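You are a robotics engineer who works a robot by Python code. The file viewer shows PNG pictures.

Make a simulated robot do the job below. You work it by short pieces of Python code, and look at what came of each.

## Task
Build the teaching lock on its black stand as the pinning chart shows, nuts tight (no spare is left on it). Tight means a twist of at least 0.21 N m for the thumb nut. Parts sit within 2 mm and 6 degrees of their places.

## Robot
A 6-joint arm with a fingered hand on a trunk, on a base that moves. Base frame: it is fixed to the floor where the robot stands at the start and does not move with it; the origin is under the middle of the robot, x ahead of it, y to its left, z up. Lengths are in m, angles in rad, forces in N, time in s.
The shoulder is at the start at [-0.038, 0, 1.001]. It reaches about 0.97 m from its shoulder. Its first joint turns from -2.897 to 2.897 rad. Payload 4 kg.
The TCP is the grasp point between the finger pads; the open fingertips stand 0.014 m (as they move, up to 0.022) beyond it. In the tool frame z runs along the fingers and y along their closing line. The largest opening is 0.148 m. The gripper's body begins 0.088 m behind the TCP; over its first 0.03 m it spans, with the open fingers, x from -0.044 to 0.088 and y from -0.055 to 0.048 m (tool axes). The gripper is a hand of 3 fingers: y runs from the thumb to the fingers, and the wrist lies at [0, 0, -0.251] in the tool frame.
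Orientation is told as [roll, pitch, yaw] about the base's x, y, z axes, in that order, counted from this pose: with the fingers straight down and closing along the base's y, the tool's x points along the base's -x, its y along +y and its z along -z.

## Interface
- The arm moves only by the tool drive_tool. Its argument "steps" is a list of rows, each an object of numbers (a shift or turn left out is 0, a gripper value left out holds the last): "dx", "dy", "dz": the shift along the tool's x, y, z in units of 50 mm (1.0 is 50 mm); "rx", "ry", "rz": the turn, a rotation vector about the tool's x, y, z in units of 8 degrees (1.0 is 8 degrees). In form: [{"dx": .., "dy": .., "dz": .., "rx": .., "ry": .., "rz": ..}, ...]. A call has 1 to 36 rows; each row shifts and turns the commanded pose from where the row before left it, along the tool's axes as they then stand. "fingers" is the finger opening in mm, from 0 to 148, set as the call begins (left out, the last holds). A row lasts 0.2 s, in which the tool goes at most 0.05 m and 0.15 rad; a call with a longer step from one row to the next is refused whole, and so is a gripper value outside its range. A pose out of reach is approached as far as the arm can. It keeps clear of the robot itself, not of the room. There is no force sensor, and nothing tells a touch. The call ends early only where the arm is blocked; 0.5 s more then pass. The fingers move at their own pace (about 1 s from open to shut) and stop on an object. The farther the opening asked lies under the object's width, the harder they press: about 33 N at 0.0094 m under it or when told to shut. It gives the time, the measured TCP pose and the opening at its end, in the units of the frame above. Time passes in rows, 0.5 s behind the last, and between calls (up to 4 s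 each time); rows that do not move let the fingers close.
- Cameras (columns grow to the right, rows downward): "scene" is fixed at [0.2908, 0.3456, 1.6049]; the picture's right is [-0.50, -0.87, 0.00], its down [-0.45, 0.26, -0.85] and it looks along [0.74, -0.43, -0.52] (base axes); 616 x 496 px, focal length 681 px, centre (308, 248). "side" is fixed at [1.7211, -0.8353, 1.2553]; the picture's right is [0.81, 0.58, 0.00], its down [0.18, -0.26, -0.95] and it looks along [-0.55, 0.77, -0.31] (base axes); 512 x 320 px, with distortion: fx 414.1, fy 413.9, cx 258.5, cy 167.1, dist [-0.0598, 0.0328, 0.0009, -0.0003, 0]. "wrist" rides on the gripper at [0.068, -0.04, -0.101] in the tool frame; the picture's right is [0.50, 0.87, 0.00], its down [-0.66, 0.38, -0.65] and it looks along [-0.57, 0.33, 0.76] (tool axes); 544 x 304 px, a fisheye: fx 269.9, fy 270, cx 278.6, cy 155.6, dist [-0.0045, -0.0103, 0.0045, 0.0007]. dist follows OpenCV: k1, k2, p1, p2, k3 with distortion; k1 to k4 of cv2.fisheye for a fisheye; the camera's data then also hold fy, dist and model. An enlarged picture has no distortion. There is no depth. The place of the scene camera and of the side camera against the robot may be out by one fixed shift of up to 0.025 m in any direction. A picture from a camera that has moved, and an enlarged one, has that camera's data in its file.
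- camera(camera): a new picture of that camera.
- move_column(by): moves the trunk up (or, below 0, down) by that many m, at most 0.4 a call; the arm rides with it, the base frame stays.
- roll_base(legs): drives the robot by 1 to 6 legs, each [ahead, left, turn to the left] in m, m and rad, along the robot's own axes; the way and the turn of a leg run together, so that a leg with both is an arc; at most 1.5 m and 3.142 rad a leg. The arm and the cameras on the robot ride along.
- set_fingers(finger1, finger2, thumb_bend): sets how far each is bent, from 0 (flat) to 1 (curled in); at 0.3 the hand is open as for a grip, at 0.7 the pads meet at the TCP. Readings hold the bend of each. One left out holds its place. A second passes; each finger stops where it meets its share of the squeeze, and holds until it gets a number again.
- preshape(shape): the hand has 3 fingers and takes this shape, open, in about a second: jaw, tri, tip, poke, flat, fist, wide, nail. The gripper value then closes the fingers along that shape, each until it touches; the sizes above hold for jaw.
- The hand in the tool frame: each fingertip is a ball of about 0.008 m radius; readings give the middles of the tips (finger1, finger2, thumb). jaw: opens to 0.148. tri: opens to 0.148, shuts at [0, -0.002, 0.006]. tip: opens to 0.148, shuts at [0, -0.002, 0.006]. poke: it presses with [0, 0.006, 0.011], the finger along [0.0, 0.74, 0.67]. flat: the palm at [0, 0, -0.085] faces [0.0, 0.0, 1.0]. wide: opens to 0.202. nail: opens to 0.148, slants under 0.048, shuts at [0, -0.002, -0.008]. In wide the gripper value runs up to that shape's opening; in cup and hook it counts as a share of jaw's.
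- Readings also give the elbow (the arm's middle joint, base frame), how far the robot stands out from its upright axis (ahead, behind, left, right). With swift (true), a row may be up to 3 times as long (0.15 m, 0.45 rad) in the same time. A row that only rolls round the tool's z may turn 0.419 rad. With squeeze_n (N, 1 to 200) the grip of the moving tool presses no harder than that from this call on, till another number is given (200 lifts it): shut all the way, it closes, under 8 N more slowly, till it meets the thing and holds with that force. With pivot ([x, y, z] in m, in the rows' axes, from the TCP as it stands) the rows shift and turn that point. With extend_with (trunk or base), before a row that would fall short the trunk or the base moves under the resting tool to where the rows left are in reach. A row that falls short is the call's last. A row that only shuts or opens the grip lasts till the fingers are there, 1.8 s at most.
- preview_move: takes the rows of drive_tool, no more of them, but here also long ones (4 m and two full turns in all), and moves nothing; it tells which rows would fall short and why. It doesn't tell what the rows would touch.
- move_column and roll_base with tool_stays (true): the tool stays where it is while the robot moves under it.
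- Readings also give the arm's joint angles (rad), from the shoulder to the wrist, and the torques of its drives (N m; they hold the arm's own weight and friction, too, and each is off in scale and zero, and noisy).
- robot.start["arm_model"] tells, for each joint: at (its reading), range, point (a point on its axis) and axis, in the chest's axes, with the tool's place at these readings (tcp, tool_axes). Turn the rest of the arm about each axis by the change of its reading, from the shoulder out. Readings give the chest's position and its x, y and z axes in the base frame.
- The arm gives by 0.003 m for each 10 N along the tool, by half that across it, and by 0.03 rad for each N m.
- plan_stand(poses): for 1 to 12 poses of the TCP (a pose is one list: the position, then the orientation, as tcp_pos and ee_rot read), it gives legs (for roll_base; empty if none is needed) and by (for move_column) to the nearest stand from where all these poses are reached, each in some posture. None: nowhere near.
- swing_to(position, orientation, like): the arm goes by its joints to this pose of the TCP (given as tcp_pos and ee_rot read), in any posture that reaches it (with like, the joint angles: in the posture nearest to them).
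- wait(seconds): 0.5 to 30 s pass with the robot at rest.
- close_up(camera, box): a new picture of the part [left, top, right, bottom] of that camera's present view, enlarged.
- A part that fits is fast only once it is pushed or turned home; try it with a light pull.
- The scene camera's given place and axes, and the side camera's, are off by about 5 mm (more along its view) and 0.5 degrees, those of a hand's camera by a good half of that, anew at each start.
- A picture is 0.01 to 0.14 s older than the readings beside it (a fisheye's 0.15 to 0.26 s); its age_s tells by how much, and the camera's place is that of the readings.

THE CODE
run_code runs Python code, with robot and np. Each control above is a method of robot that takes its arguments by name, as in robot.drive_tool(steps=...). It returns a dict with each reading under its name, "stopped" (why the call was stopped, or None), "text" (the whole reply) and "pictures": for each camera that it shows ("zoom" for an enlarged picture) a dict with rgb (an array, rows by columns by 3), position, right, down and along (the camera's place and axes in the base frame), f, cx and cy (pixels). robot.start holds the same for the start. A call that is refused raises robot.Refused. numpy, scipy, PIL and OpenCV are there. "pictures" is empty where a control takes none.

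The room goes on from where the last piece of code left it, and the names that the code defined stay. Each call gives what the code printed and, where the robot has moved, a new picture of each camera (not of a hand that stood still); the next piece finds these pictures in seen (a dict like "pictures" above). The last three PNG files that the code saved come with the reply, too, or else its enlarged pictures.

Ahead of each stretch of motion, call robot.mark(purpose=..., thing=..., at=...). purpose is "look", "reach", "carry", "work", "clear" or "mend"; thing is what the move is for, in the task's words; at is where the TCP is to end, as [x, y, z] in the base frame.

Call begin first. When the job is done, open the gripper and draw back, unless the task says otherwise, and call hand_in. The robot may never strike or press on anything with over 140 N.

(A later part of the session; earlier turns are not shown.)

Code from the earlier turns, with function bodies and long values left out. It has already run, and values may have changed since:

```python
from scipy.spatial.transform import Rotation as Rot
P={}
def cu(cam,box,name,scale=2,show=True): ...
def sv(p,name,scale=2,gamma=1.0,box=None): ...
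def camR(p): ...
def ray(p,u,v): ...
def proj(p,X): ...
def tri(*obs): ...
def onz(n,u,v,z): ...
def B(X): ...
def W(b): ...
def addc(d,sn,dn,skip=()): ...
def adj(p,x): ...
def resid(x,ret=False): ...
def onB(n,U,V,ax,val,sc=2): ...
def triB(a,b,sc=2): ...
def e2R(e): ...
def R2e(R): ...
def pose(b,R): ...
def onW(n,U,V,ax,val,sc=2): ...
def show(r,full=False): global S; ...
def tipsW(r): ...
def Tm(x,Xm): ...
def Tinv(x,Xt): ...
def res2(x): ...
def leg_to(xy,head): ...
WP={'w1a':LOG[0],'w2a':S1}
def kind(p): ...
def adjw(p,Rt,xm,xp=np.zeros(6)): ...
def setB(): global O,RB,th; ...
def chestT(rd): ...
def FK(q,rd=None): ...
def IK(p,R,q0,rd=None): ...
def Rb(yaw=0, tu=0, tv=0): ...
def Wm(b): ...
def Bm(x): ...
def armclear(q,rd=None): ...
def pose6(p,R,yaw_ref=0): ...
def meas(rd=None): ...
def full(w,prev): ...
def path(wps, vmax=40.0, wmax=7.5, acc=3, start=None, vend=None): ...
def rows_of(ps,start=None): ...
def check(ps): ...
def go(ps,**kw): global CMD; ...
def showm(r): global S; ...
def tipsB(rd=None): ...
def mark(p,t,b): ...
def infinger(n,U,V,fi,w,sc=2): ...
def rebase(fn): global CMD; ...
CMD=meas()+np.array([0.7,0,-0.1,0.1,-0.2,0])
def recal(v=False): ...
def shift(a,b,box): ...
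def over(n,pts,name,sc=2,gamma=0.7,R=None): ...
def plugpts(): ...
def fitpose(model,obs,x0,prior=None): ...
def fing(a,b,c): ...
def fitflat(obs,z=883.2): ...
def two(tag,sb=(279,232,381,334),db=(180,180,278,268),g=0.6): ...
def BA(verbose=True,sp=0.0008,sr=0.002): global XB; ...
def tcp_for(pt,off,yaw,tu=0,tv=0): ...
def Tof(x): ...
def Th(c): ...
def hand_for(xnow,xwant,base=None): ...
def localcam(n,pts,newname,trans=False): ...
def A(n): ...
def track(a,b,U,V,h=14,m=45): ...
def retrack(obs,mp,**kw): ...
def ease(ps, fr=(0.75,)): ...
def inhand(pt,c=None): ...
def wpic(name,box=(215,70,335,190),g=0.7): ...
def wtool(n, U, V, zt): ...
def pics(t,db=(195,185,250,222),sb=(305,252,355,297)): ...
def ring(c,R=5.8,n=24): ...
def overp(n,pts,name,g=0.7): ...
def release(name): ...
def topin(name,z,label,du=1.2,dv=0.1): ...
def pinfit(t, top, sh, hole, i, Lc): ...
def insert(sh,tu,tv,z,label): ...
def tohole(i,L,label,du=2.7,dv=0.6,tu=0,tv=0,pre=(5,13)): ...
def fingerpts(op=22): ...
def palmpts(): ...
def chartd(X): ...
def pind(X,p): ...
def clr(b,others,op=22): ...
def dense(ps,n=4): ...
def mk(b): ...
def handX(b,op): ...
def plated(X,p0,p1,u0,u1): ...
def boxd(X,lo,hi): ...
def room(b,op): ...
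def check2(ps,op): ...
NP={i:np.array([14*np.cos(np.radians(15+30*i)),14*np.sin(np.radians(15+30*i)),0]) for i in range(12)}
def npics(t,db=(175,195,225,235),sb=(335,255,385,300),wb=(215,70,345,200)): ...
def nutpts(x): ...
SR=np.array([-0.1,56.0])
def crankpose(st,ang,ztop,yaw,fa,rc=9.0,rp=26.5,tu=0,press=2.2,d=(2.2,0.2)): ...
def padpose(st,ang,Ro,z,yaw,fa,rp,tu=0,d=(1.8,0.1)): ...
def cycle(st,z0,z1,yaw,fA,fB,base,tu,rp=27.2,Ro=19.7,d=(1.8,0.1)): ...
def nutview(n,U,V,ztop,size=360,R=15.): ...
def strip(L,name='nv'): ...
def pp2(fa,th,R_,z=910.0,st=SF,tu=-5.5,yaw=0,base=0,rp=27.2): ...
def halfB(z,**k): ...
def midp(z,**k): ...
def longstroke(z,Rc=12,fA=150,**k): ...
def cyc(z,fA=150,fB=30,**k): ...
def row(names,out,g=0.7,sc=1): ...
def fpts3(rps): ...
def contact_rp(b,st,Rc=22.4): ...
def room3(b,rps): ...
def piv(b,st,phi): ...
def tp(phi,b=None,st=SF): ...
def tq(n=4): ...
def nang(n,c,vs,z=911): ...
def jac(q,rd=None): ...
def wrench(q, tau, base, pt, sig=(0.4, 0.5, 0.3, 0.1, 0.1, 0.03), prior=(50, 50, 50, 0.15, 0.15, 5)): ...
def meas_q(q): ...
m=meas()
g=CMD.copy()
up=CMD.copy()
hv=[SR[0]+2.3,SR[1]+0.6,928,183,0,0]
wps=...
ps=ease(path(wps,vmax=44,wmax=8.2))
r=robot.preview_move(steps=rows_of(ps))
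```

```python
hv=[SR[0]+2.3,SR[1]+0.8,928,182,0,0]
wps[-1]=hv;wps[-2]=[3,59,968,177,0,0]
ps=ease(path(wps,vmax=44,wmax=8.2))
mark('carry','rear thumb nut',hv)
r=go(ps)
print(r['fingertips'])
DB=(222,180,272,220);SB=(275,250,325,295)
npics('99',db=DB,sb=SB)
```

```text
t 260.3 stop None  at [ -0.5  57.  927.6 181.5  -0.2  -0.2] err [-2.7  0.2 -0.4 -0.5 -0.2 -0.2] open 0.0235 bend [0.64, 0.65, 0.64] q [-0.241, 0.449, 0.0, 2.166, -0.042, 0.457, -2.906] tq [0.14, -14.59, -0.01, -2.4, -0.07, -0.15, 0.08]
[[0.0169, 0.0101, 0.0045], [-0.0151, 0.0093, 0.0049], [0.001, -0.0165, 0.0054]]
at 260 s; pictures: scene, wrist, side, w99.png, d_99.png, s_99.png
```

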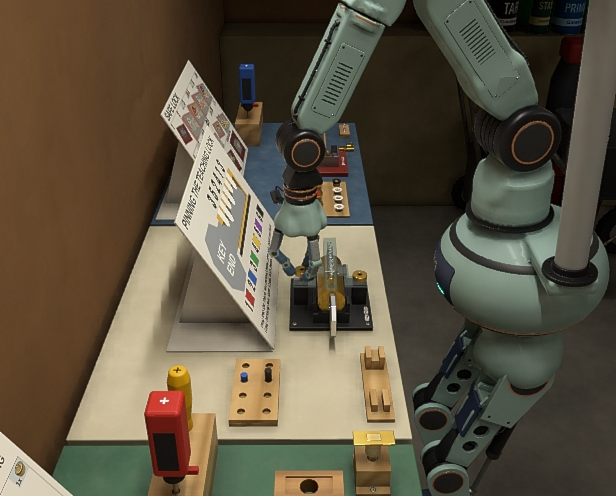

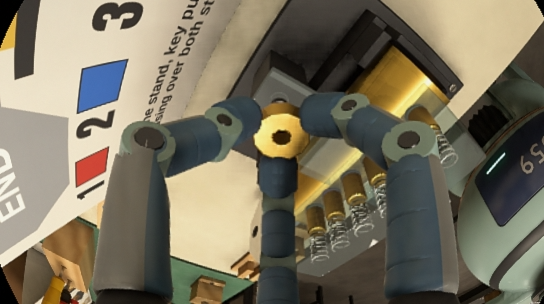

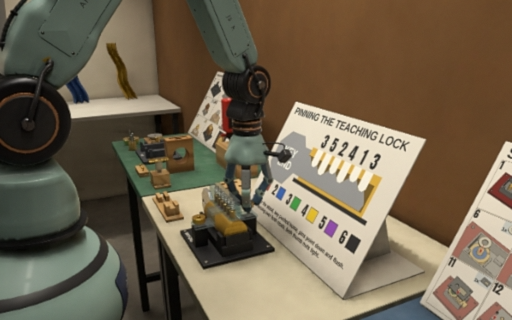

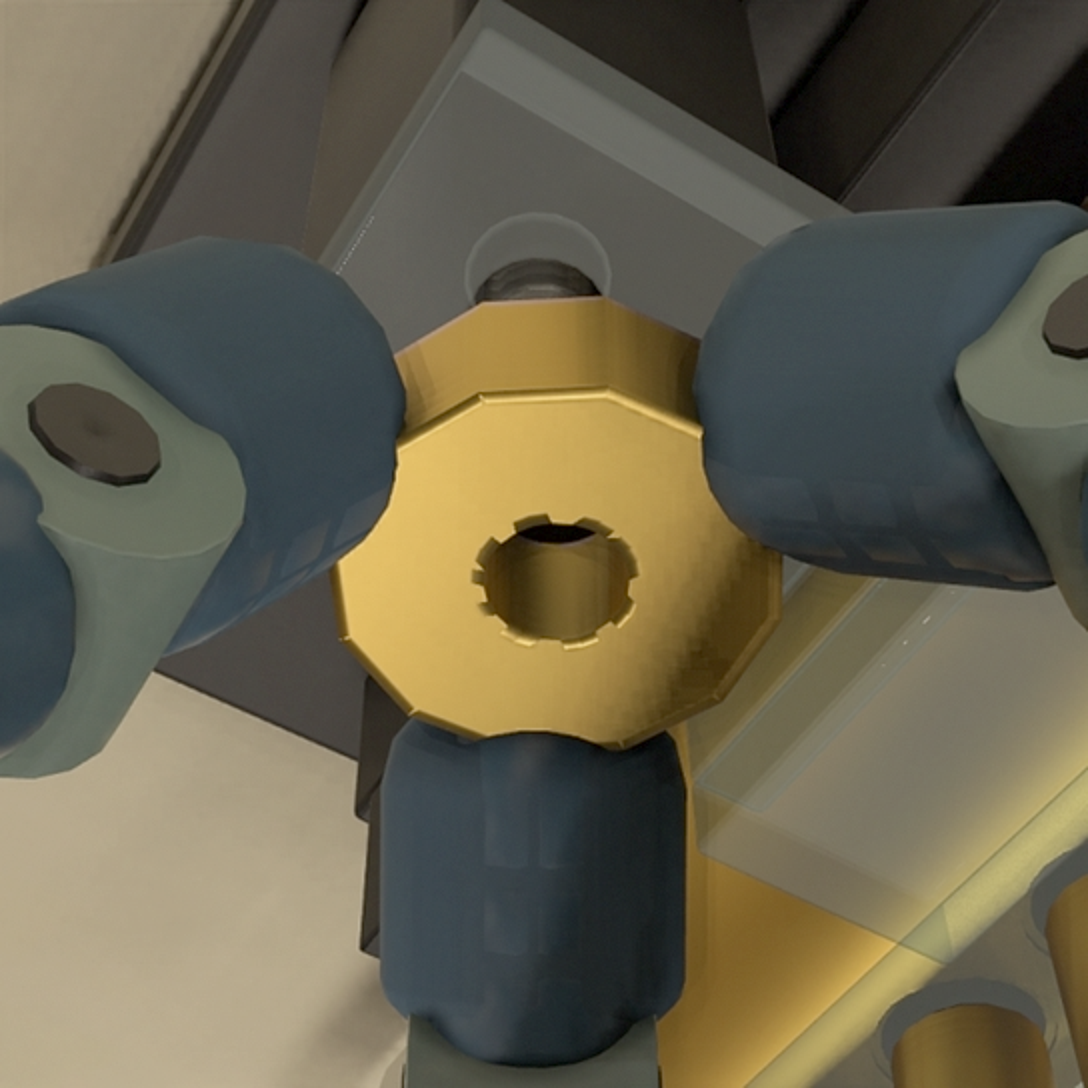

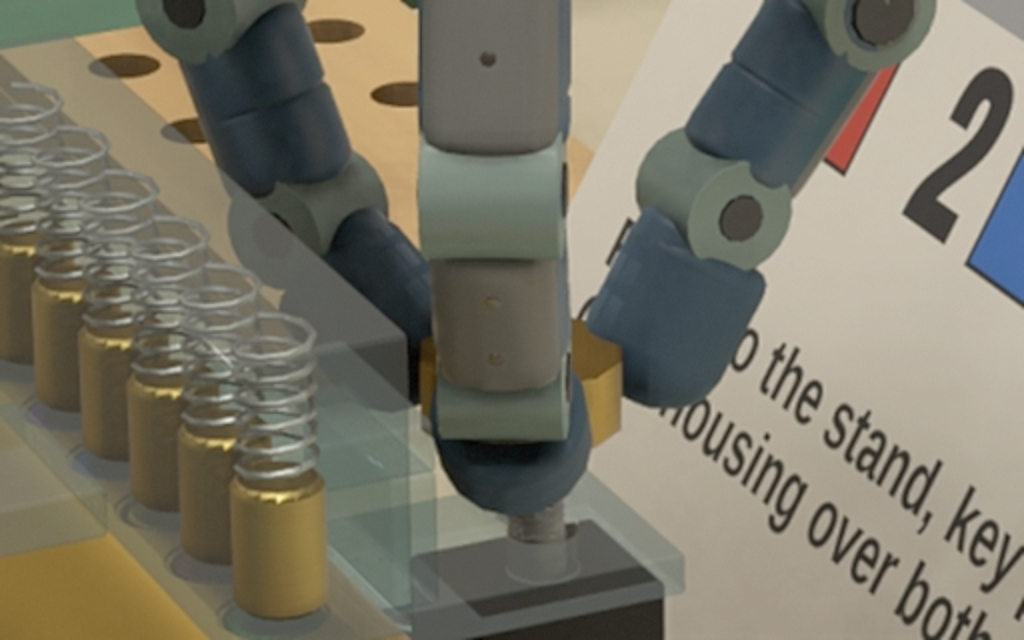

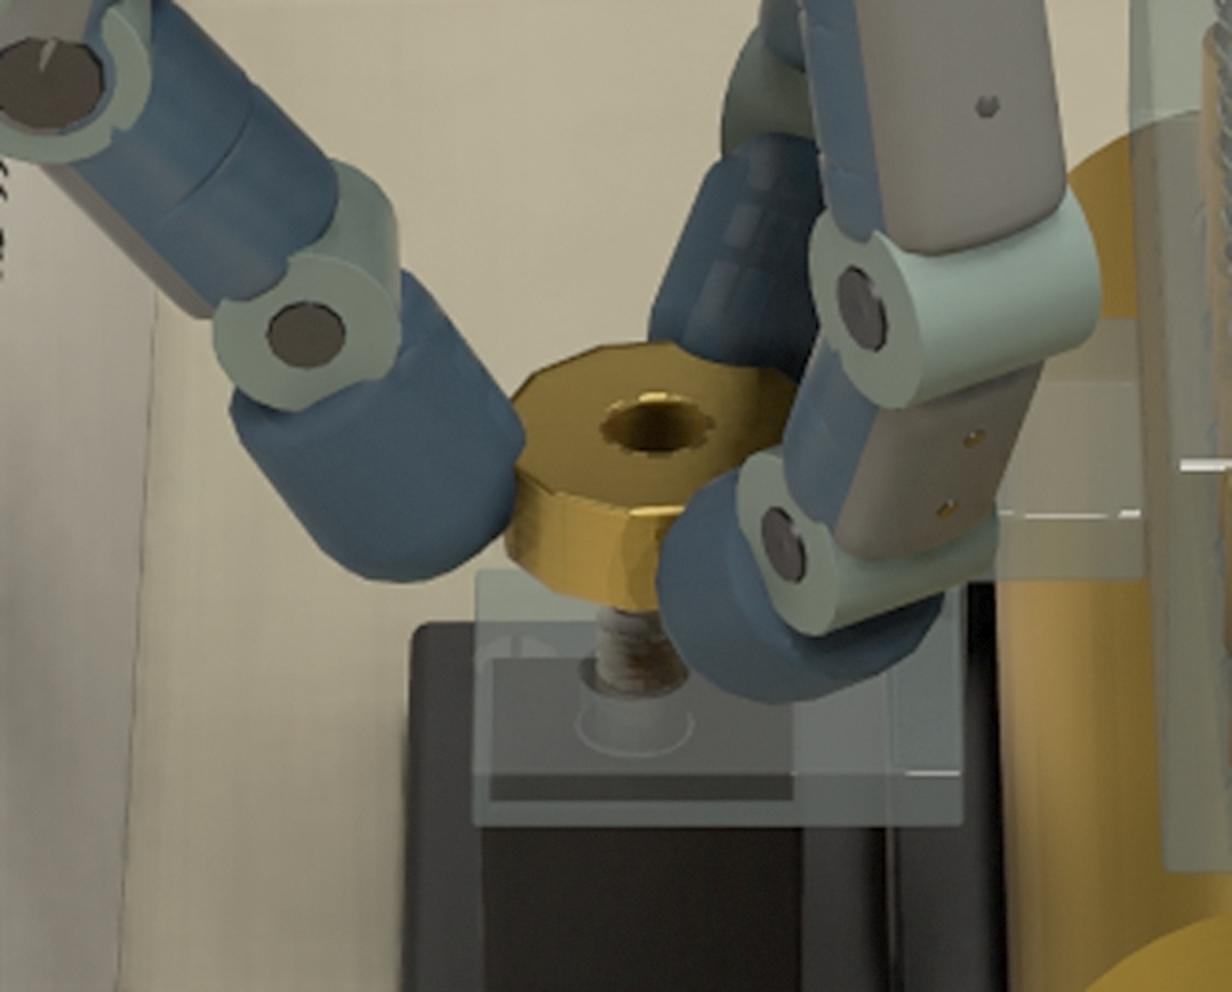

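```python
print(triB(('w99',555,583),('s_99',657,425)))
print({k:np.round(v,1) for k,v in NP.items()})
for z in (922,923,924): print(z,onB('s_99',657,425,2,z),onB('w99',555,583,2,z),onB('d_99',521,345,2,z))
# stud
print('stud scene',onB('s_99',642,668,2,897), onB('s_99',642,668,0,-0.1))
print('stud side',onB('d_99',537,525,0,-0.1),onB('d_99',537,525,1,56))
for n in ('w99','s_99','d_99'):
    print(n,np.round(proj(A(n),np.array([Wm([SR[0],SR[1],z]) for z in (892,897,904,913,923)]))*2).tolist())
print(wtool('w99',555,583,4.7),wtool('w98',544,586,4.7))
```

```text
(array([ -2.2,  54.7, 923.8]), np.float64(0.21))
{0: array([13.5,  3.6,  0. ]), 1: array([9.9, 9.9, 0. ]), 2: array([ 3.6, 13.5,  0. ]), 3: array([-3.6, 13.5,  0. ]), 4: array([-9.9,  9.9,  0. ]), 5: array([-13.5,   3.6,   0. ]), 6: array([-13.5,  -3.6,   0. ]), 7: array([-9.9, -9.9,  0. ]), 8: array([ -3.6, -13.5,   0. ]), 9: array([  3.6, -13.5,   0. ]), 10: array([ 9.9, -9.9,  0. ]), 11: array([13.5, -3.6,  0. ]), 'c': array([0., 0., 0.]), 'b0': array([ 13.5,   3.6, -10.2]), 'b1': array([  9.9,   9.9, -10.2]), 'b2': array([  3.6,  13.5, -10.2]), 'b3': array([ -3.6,  13.5, -10.2]), 'b4': array([ -9.9,   9.9, -10.2]), 'b5': array([-13.5,   3.6, -10.2]), 'b6': array([-13.5,  -3.6, -10.2]), 'b7': array([ -9.9,  -9.9, -10.2]), 'b8': array([ -3.6, -13.5, -10.2]), 'b9': array([  3.6, -13.5, -10.2]), 'b10': array([  9.9,  -9.9, -10.2]), 'b11': array([ 13.5,  -3.6, -10.2])}
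922 [  0.7  54.6 922. ] [ -3.3  54.2 922. ] [ -4.7  56.1 922. ]
923 [ -0.9  54.6 923. ] [ -2.7  54.6 923. ] [ -2.5  55.2 923. ]
924 [ -2.4  54.5 924. ] [ -2.1  55.1 924. ] [ -0.4  54.2 924. ]
stud scene [  0.4  55.9 897. ] [ -0.1  55.9 897.4]
stud side [ -0.1  56.  897.3] [ -0.   56.  897.3]
w99 [[553.0, 285.0], [554.0, 322.0], [555.0, 375.0], [557.0, 451.0], [559.0, 544.0]]
s_99 [[641.0, 719.0], [641.0, 672.0], [641.0, 604.0], [640.0, 517.0], [640.0, 420.0]]
d_99 [[537.0, 560.0], [537.0, 527.0], [536.0, 480.0], [535.0, 419.0], [534.0, 350.0]]
[-2.39  2.32  4.7 ] [-1.01 -0.62  4.7 ]
at 260 s; pictures: none, as the robot has not moved
```

```python
cu('scene',[291,262,313,280],'s_99z',show=False);sv(P['s_99z'],'s_99z',2,0.6)
for n in ('w97','w98','w99'):
    p=P[n];rd=WP[n];R_=e2R(rd['ee_rot']);print(n,np.round(R_.T@(np.array(p['position'])-np.array(rd['tcp_pos']))*1000,2),np.round(R_.T@np.array(p['along']),4),np.round(R_.T@np.array(p['right']),4))
```

```text
w97 [  69.88  -40.82 -102.97] [-0.5657  0.327   0.757 ] [ 0.4996  0.8663 -0.001 ]
w98 [  67.67  -41.08 -101.67] [-0.5661  0.3266  0.7569] [0.4997 0.8662 0.    ]
w99 [  66.77  -39.15 -102.82] [-0.5672  0.3271  0.7558] [0.5012 0.8654 0.0018]
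at 260 s; pictures: s_99z.png
```

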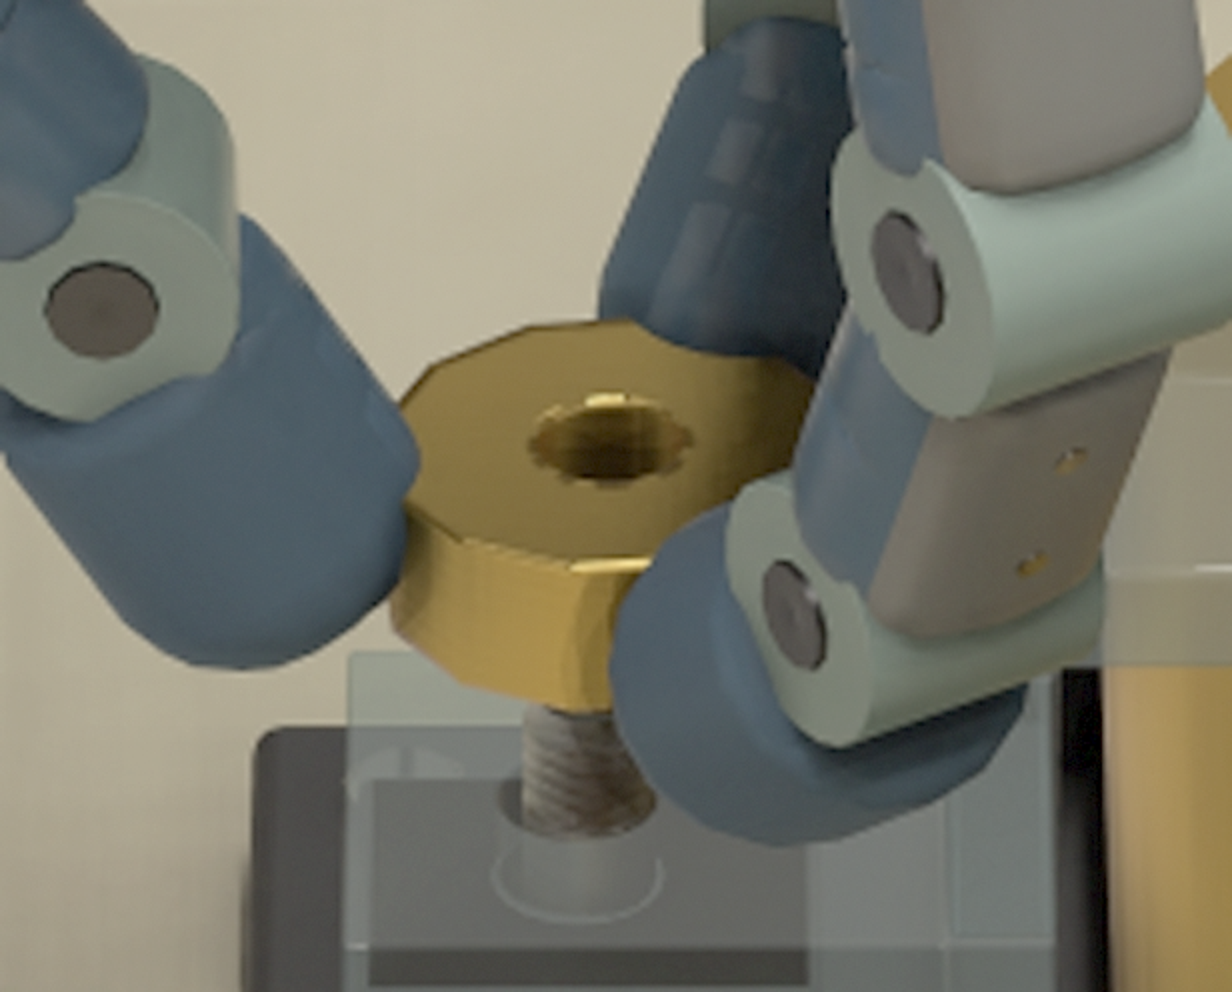

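```python
obs=[('s_99z',5,570,567),('s_99z',4,463,541),('s_99z',0,533,326),('s_99z',11,635,319),('s_99z',1,440,360),('s_99z','b5',566,709),('s_99z','b4',455,682),('s_99z','b3',392,628),('s_99z','c',610,440)]
x=fitpose(NP,obs,[-2,54.7,923.5,0,0,2],prior=[3,3,0.5,10,10,10])
# wrist picture: tilt and height in the tool frame
def wfix(n):
    p=dict(P[n]);rd=WP[n];R_=e2R(rd['ee_rot']);p['position']=np.array(rd['tcp_pos'])+R_@np.array([68.1,-40.4,-102.5])/1000
    P[n+'f']=p;WP[n+'f']=rd;return n+'f'
for n,c in (('w94',(589,626,2.8)),('w96',(589,656,2)),('w97',(529,478,19.5)),('w98',(544,586,4.7)),('w99',(555,583,4.7))): print(n,wtool(wfix(n),*c))
ob2=[('w99f',0,480,396),('w99f',11,609,391),('w99f','b0',484,299),('w99f','b11',608,297),('w99f',3,339,640),('w99f',4,408,716),('w99f',8,779,617),('w99f',7,720,703),('w99f',6,622,750),('w99f','c',555,583)]
for sh in (0,-1,1):
    o=[(n,(('b%d'%((int(k[1:])+sh)%12)) if (isinstance(k,str) and k!='c') else (k if k=='c' else (k+sh)%12)),U,V) for n,k,U,V in ob2]
    fitpose(NP,o,[-2,54.7,923.5,0,0,2],prior=[5,5,5,20,20,20])
X=np.array([x[:3]+Rot.from_euler('xyz',np.radians(x[3:])).as_matrix()@v for v in NP.values()])
overp('d_99',np.array([Wm(p) for p in X]),'ov')
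```

```text
pose [ -1.5  54.5 923.4   0.9   1.    4.9] res [-0.  -0.7 -2.4 -2.2 -0.4 -1.1  9.2  0.2 -4.  -0.3  1.1  1.8  0.9  0.7 -2.3  0.2  1.   0.7  0.2 -0.1 -0.2  0.1  0.1  0.3]
w94 [-1.14  3.86  2.8 ]
w96 [-2.6   4.51  2.  ]
w97 [-3.45  0.81 19.5 ]
w98 [-1.13  0.38  4.7 ]
w99 [-0.85  0.95  4.7 ]
pose [ -0.4  56.5 924.3  -0.6  -0.2  34.9] res [-0.  -0.2  0.2 -0.6 -0.   1.6 -1.2 -0.2 -0.  -0.1 -0.4 -0.8  0.6  2.8  0.1 -0.2  0.1 -0.5  0.4  0.6  0.3  0.4  0.2 -0.  -0.   1.6]
pose [ -0.4  56.5 924.3  -0.6   0.1  64.9] res [-0.  -0.2  0.2 -0.6 -0.   1.6 -1.2 -0.2 -0.  -0.1 -0.4 -0.8  0.6  2.8  0.1 -0.2  0.  -0.5  0.4  0.6  0.3  0.4  0.2 -0.   0.   3.1]
pose [ -0.4  56.5 924.3  -0.4  -0.5   5. ] res [-0.  -0.2  0.2 -0.6 -0.   1.6 -1.2 -0.2 -0.  -0.1 -0.4 -0.8  0.6  2.8  0.1 -0.2  0.1 -0.5  0.4  0.6  0.3  0.4  0.2 -0.  -0.   0.1]
at 260 s; pictures: ov.png
```

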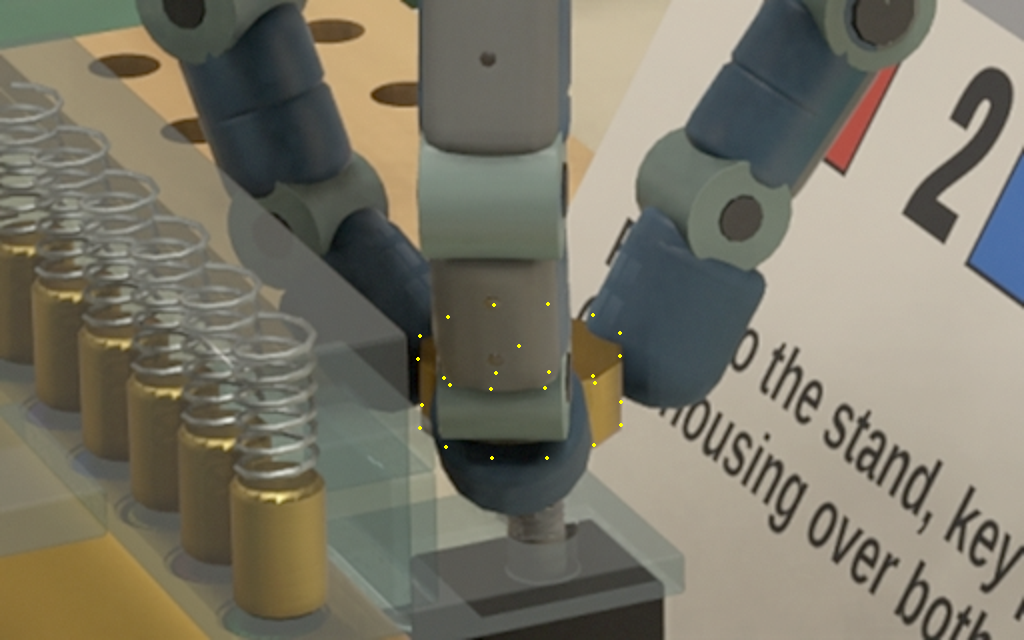

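```python
g=CMD.copy();g[:2]+=(1.0,1.3);g[3]=183
w=g.copy();w[2]=924.5;g[2]=918.4
mark('carry','rear thumb nut',g)
r=go(ease(path([w,g],vmax=3,acc=2)))
print(r['fingertips'])
npics('100',db=DB,sb=SB)
```

```text
t 262.0 stop None  at [ -0.5  59.3 919.5 183.   -0.1  -0. ] err [-3.7  1.2  1.1 -0.  -0.1 -0. ] open 0.0248 bend [0.64, 0.65, 0.64] q [-0.237, 0.471, 0.0, 2.161, -0.044, 0.44, -2.93] tq [-0.13, -12.33, -0.15, -2.06, -0.1, -0.11, 0.08]
[[0.0169, 0.0101, 0.0045], [-0.0151, 0.0093, 0.0049], [0.001, -0.0165, 0.0054]]
at 262 s; pictures: scene, wrist, side, w100.png, d_100.png, s_100.png
```

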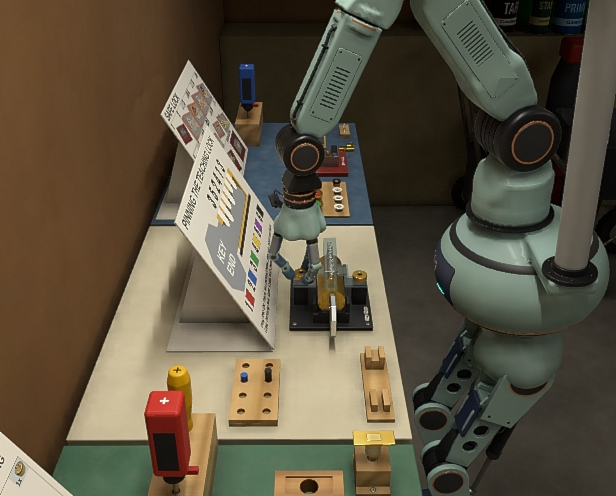

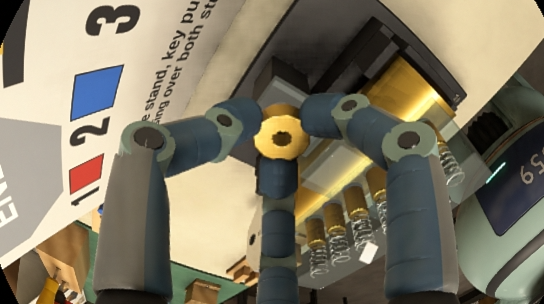

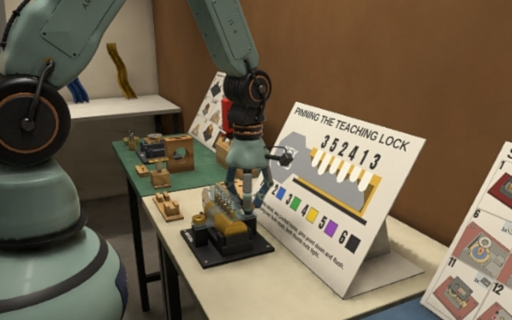

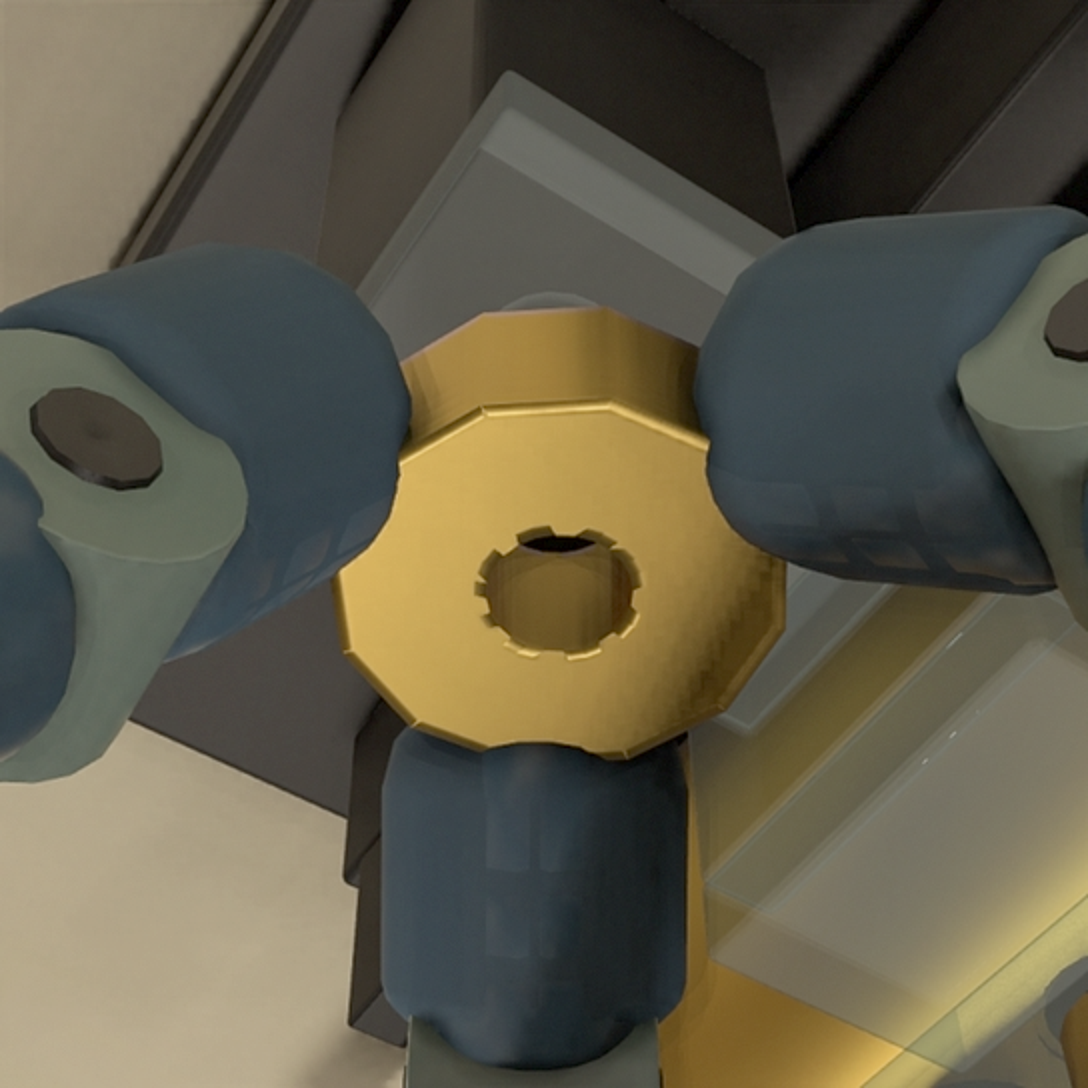

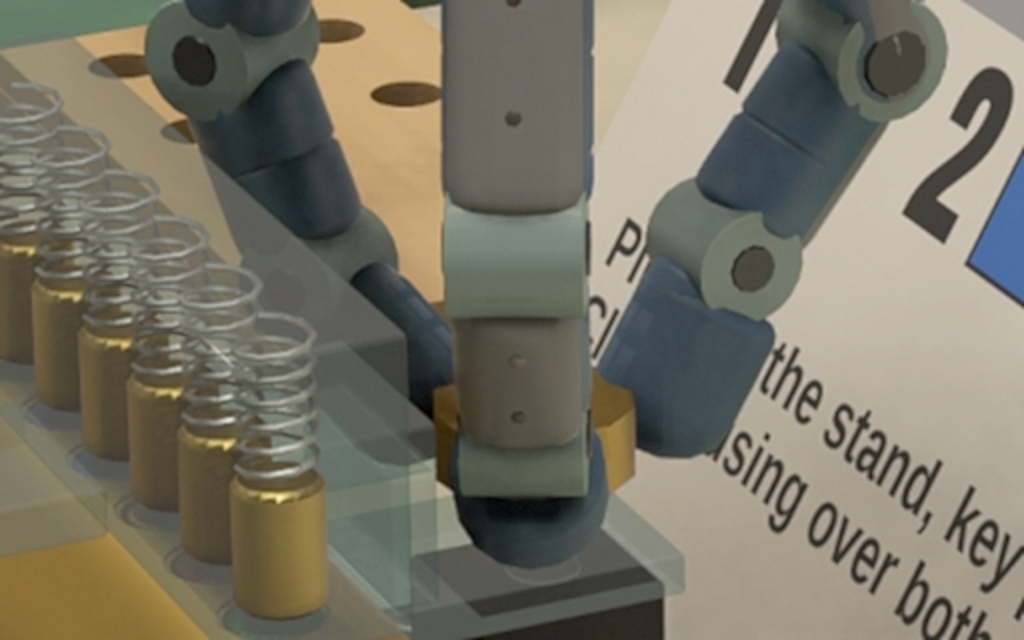

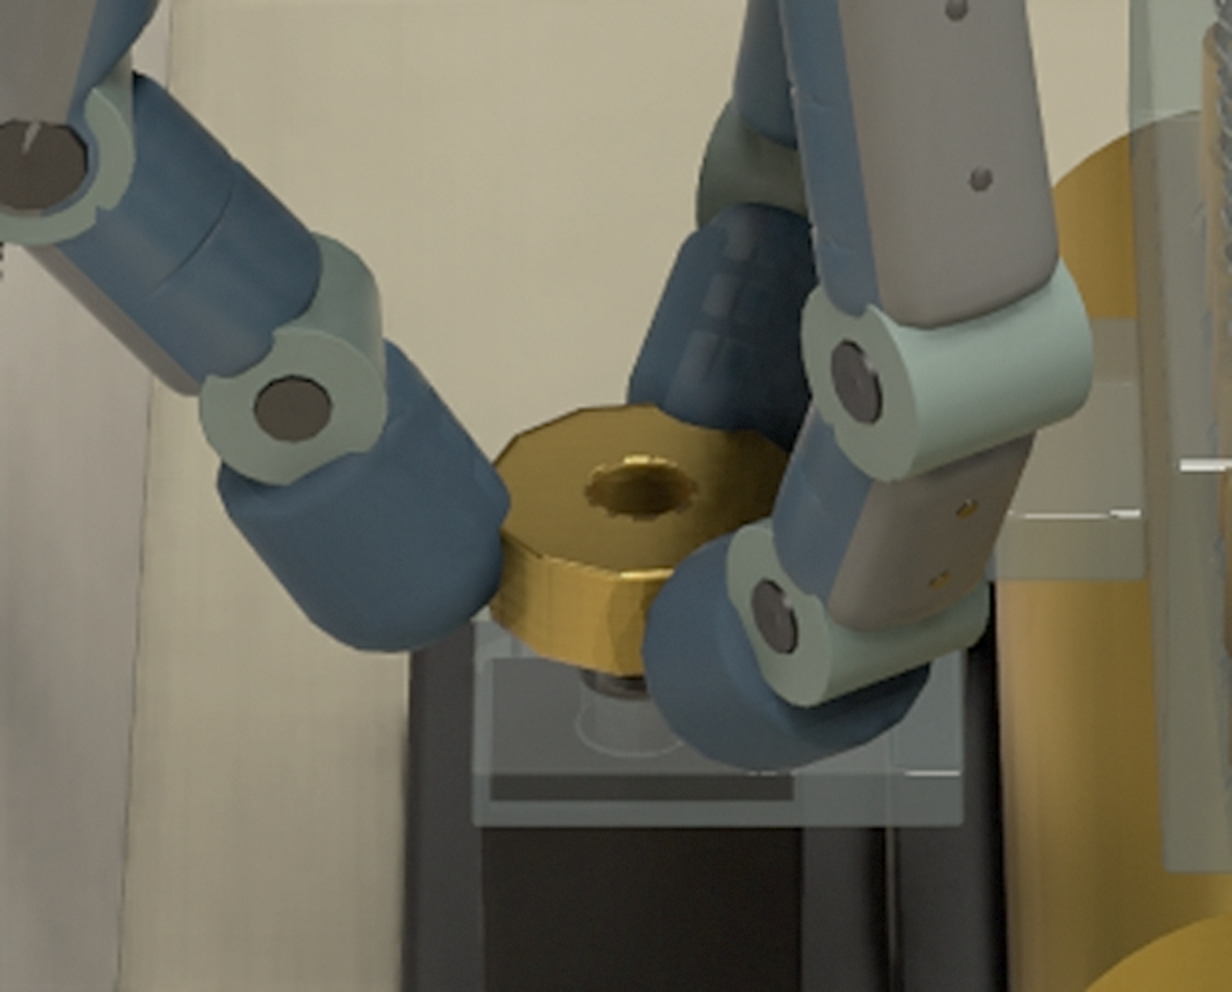

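```python
print(onB('s_100',641,487,0,-0.1))
a=CMD.copy();ps=[]
for y,dv in ((181,0),(177,0.2),(173,0.5),(171.5,0.6)):
    b=a.copy();b[3]=y;b[1]+=dv;ps.append(b)
mark('work','rear thumb nut',ps[-1])
r=go(ps)
cu('scene',list(SB),'s_101',show=False)
up=CMD.copy();up[2]=923.2
r=go(ease(path([up],vmax=2.5,acc=2)))
npics('102',db=DB,sb=SB)
```

```text
[ -0.1  55.9 916.1]
t 263.3 stop None  at [ -0.3  60.  919.5 171.6   0.1  -0. ] err [-3.5  1.3  1.1  0.1  0.1 -0. ] open 0.0248 bend [0.64, 0.65, 0.64] q [-0.237, 0.471, 0.0, 2.161, -0.045, 0.44, -2.731] tq [-0.15, -13.03, -0.25, -2.07, 0.0, -0.22, 0.09]
t 264.6 stop None  at [ -0.1  59.5 921.2 171.6   0.1  -0. ] err [-3.3  0.8 -2.   0.1  0.1 -0. ] open 0.0235 bend [0.64, 0.64, 0.65] q [-0.237, 0.466, 0.0, 2.162, -0.044, 0.442, -2.733] tq [-0.18, -17.13, -0.12, -3.7, 0.03, -0.03, 0.06]
at 265 s; pictures: scene, wrist, side, w102.png, d_102.png, s_102.png
```

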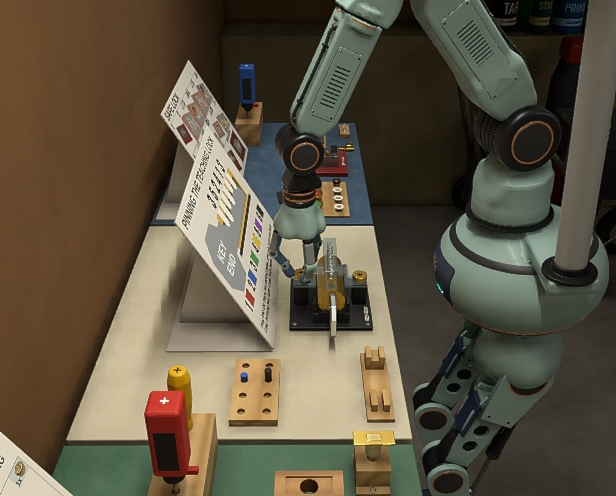

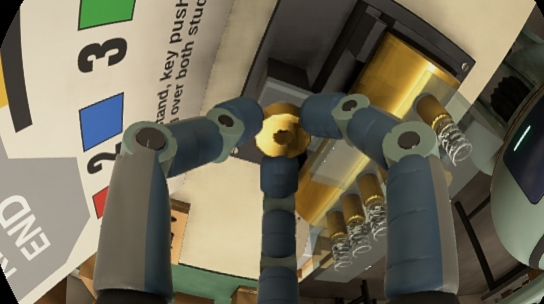

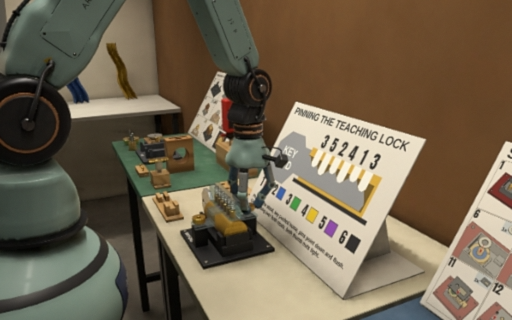

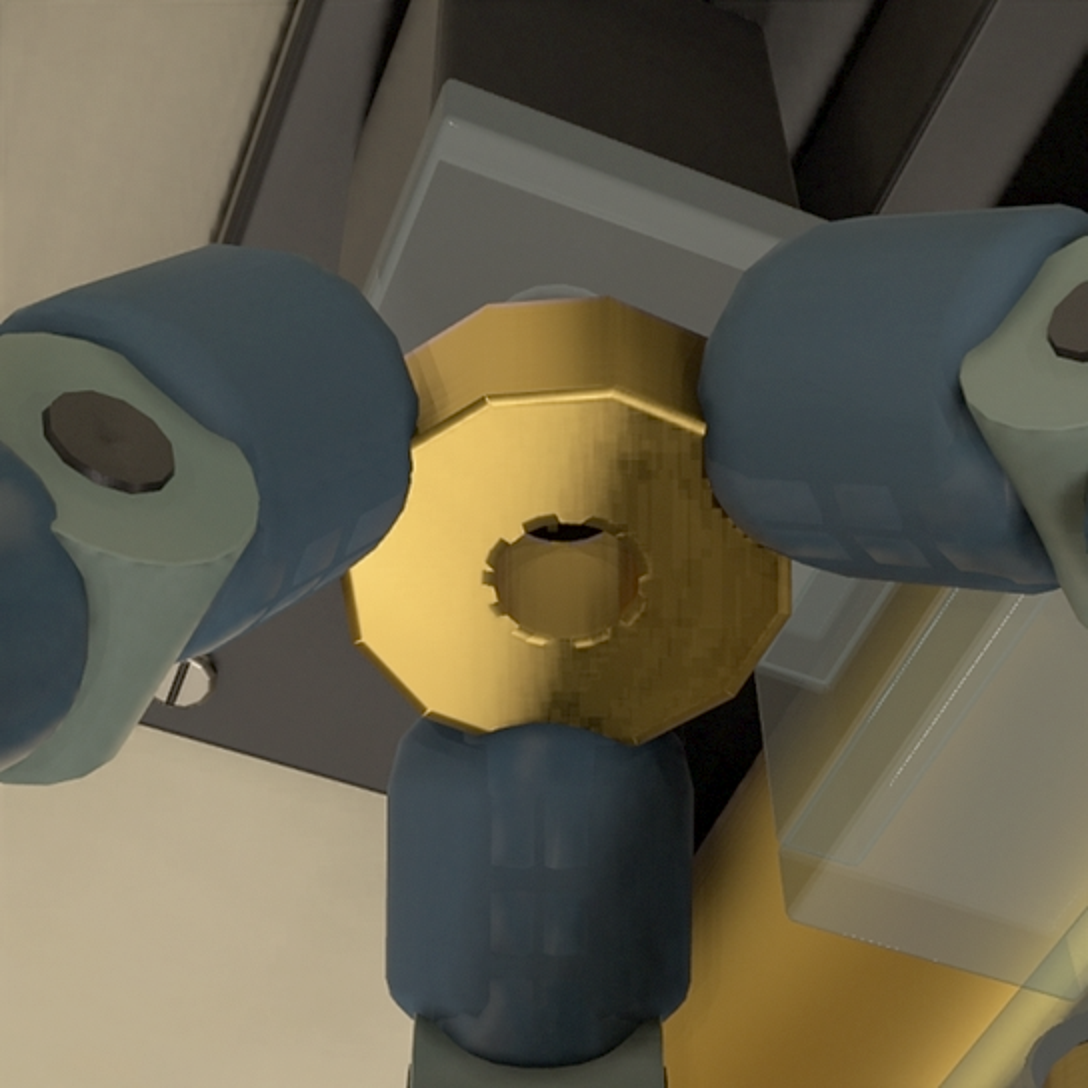

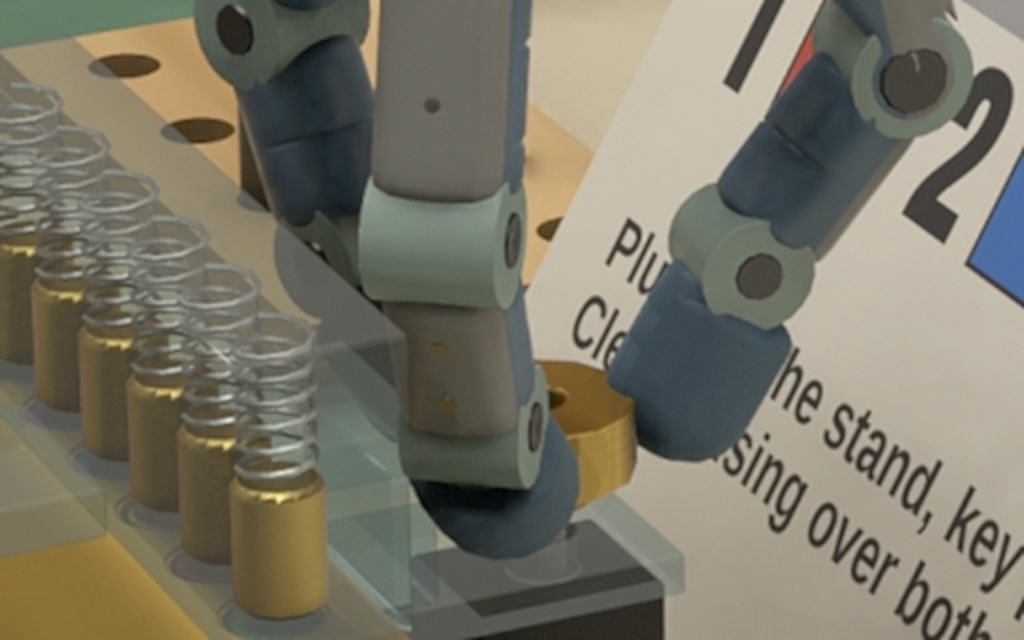

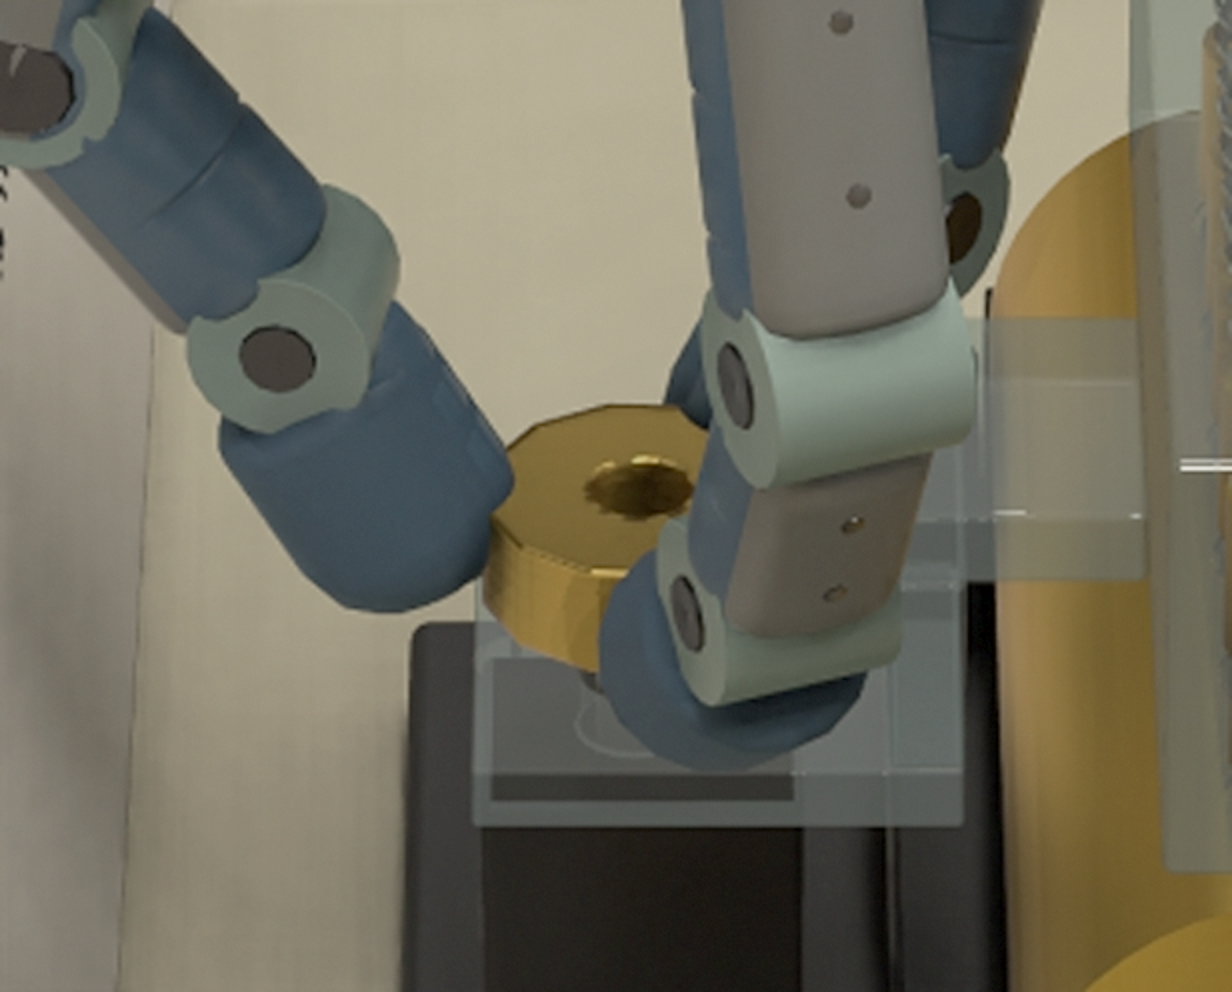

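```python
D=np.array([0.,0.])
KR=dict(st=SR,tu=-1.5,yaw=180,base=180)
c=cyc(909.5,**KR)
for b in c:
    X,R_=handX(b,33.5);pads=X[[0,27,54]]
    print(np.round(b,1),room(b,33.5),np.round(np.hypot(pads[:,0]-SR[0],pads[:,1]-SR[1]),1),np.round(pads[:,2],1))
print('front for comparison')
for b in cyc(909.5): print(np.round(b,1),room(b,33.5))
```

```text
[  9.1  64.  917.6 180.   -1.5   0. ] {'chart': 27.4, 'brace': 111.9, 'wall': 296.2, 'body': 14.1, 'strap': 5.1} [33.2 15.5 36.1] [909.4 909.4 908.3]
[  9.8  66.9 917.6 180.   -1.5   0. ] {'chart': 24.9, 'brace': 109.1, 'wall': 293.3, 'body': 17.0, 'strap': 7.8} [33.5 14.  39.1] [909.4 909.4 908.3]
[  9.9  71.7 917.6 180.   -1.5   0. ] {'chart': 20.7, 'brace': 104.3, 'wall': 288.5, 'body': 21.8, 'strap': 12.4} [33.6 13.7 43.8] [909.4 909.4 908.3]
[ 11.4  76.2 917.6 180.   -1.5   0. ] {'chart': 16.8, 'brace': 99.9, 'wall': 283.9, 'body': 26.3, 'strap': 16.7} [35.6 13.7 48.6] [909.4 909.4 908.3]
[ 14.3  80.  917.6 180.   -1.5   0. ] {'chart': 13.6, 'brace': 96.2, 'wall': 280.2, 'body': 30.1, 'strap': 20.2} [39.3 13.7 52.9] [909.4 909.4 908.3]
[ 17.8  82.6 917.6 180.   -1.5   0. ] {'chart': 11.3, 'brace': 93.6, 'wall': 277.6, 'body': 32.7, 'strap': 22.7} [43.3 14.  56.5] [909.4 909.4 908.3]
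[ 15.2  90.2 917.6 180.   -1.5   0. ] {'chart': 4.7, 'brace': 86.2, 'wall': 270.0, 'body': 40.3, 'strap': 30.0} [43.9 22.  63.1] [909.4 909.4 908.3]
[  1.6  89.3 917.6 180.   -1.5   0. ] {'chart': 5.4, 'brace': 87.0, 'wall': 270.8, 'body': 39.4, 'strap': 31.4} [31.9 29.3 60.3] [909.4 909.4 908.3]
[-12.   88.5 917.6 180.   -1.5   0. ] {'chart': 6.2, 'brace': 87.9, 'wall': 271.7, 'body': 38.5, 'strap': 28.6} [22.  40.1 60.6] [909.4 909.4 908.3]
[-15.4  81.1 917.6 180.   -1.5   0. ] {'chart': 12.6, 'brace': 95.1, 'wall': 279.0, 'body': 31.2, 'strap': 21.3} [14.  40.5 54.3] [909.4 909.4 908.3]
[-12.7  77.8 917.6 180.   -1.5   0. ] {'chart': 15.5, 'brace': 98.4, 'wall': 282.4, 'body': 27.8, 'strap': 18.0} [13.5 37.  50.3] [909.4 909.4 908.3]
[-10.7  73.5 917.6 180.   -1.5   0. ] {'chart': 19.2, 'brace': 102.5, 'wall': 286.6, 'body': 23.6, 'strap': 14.1} [13.5 34.3 45.7] [909.4 909.4 908.3]
[-10.   68.9 917.6 180.   -1.5   0. ] {'chart': 23.2, 'brace': 107.1, 'wall': 291.3, 'body': 18.9, 'strap': 9.6} [13.7 33.4 41. ] [909.4 909.4 908.3]
[-10.6  64.3 917.6 180.   -1.5   0. ] {'chart': 27.2, 'brace': 111.7, 'wall': 295.9, 'body': 14.4, 'strap': 5.0} [14.2 34.5 36.7] [909.4 909.4 908.3]
[-10.7  62.3 917.6 180.   -1.5   0. ] {'chart': 28.9, 'brace': 113.6, 'wall': 297.9, 'body': 12.4, 'strap': 3.1} [15.  34.9 34.9] [909.4 909.4 908.3]
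[ -0.1  61.6 917.6 180.   -1.5   0. ] {'chart': 29.5, 'brace': 114.3, 'wall': 298.6, 'body': 11.7, 'strap': 6.9} [24.9 24.9 32.6] [909.4 909.4 908.3]
front for comparison
[ -9.3 -62.7 919.3   0.   -5.5   0. ] {'chart': 154.4, 'brace': 245.3, 'wall': 429.9, 'body': 8.3, 'strap': 3.6}
[-10.  -65.6 919.3   0.   -5.5   0. ] {'chart': 157.0, 'brace': 248.2, 'wall': 432.8, 'body': 11.2, 'strap': 6.1}
[-10.1 -70.4 919.3   0.   -5.5   0. ] {'chart': 161.4, 'brace': 253.0, 'wall': 437.6, 'body': 16.0, 'strap': 10.6}
[-11.6 -75.  919.3   0.   -5.5   0. ] {'chart': 165.6, 'brace': 257.5, 'wall': 442.2, 'body': 20.5, 'strap': 14.7}
[-14.5 -78.7 919.3   0.   -5.5   0. ] {'chart': 169.0, 'brace': 261.2, 'wall': 445.9, 'body': 24.3, 'strap': 17.8}
[-18.  -81.3 919.3   0.   -5.5   0. ] {'chart': 171.4, 'brace': 263.8, 'wall': 448.5, 'body': 26.9, 'strap': 20.0}
[-15.4 -88.9 919.3   0.   -5.5   0. ] {'chart': 178.5, 'brace': 271.4, 'wall': 456.1, 'body': 34.5, 'strap': 27.0}
[ -1.8 -88.1 919.3   0.   -5.5   0. ] {'chart': 177.6, 'brace': 270.5, 'wall': 455.3, 'body': 33.6, 'strap': 29.4}
[ 11.8 -87.2 919.3   0.   -5.5   0. ] {'chart': 176.8, 'brace': 269.6, 'wall': 454.4, 'body': 32.8, 'strap': 26.0}
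[ 15.2 -79.8 919.3   0.   -5.5   0. ] {'chart': 170.1, 'brace': 262.3, 'wall': 447.1, 'body': 25.4, 'strap': 18.8}
[ 12.5 -76.5 919.3   0.   -5.5   0. ] {'chart': 166.9, 'brace': 259.0, 'wall': 443.7, 'body': 22.0, 'strap': 16.0}
[ 10.5 -72.2 919.3   0.   -5.5   0. ] {'chart': 163.1, 'brace': 254.8, 'wall': 439.5, 'body': 17.8, 'strap': 12.3}
[  9.8 -67.6 919.3   0.   -5.5   0. ] {'chart': 158.8, 'brace': 250.1, 'wall': 434.8, 'body': 13.1, 'strap': 8.0}
[ 10.4 -63.  919.3   0.   -5.5   0. ] {'chart': 154.6, 'brace': 245.6, 'wall': 430.2, 'body': 8.6, 'strap': 3.6}
[ 10.5 -61.  919.3   0.   -5.5   0. ] {'chart': 152.9, 'brace': 243.6, 'wall': 428.2, 'body': 6.6, 'strap': 1.7}
[ -0.1 -60.3 919.3   0.   -5.5   0. ] {'chart': 152.2, 'brace': 242.9, 'wall': 427.5, 'body': 5.9, 'strap': 6.5}
at 265 s; pictures: none, as the robot has not moved
```

```python
D=np.array([2.7,1.2])
KR=dict(st=SR,tu=4,yaw=180,base=180)
c=cyc(910.5,**KR)
print(min(room(b,33.5)['chart'] for b in c),min(room(b,33.5)['body'] for b in c),min(room(b,33.5)['strap'] for b in c),np.round(c[-1],1))
m=c[-1];a=CMD.copy()
w1=a+(m-a)*0.35;w2=a+(m-a)*0.8
ps=[w1,w2,m]+cyc(910.5,**KR)+cyc(910.0,**KR)
mark('work','rear thumb nut',ps[-1])
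r=go(ps,fingers=33.5,squeeze_n=200)
print(r['fingertips'])
npics('103',db=DB,sb=SB)
```

```text
9.7 8.3 3.8 [  2.6  62.  919.9 180.    4.    0. ]
t 272.1 stop None  at [  0.9  62.1 920.8 179.9   4.   -0.1] err [-1.7  0.2  1.4 -0.1  0.  -0.1] open 0.0327 bend [0.61, 0.61, 0.61] q [-0.243, 0.45, 0.0, 2.21, -0.099, 0.342, -2.82] tq [-0.41, -13.59, -0.17, -2.89, 0.13, -0.08, 0.05]
[[0.0168, 0.0183, 0.0055], [-0.0217, 0.0124, 0.0056], [-0.0002, -0.0238, 0.0061]]
at 272 s; pictures: scene, wrist, side, w103.png, d_103.png, s_103.png
```

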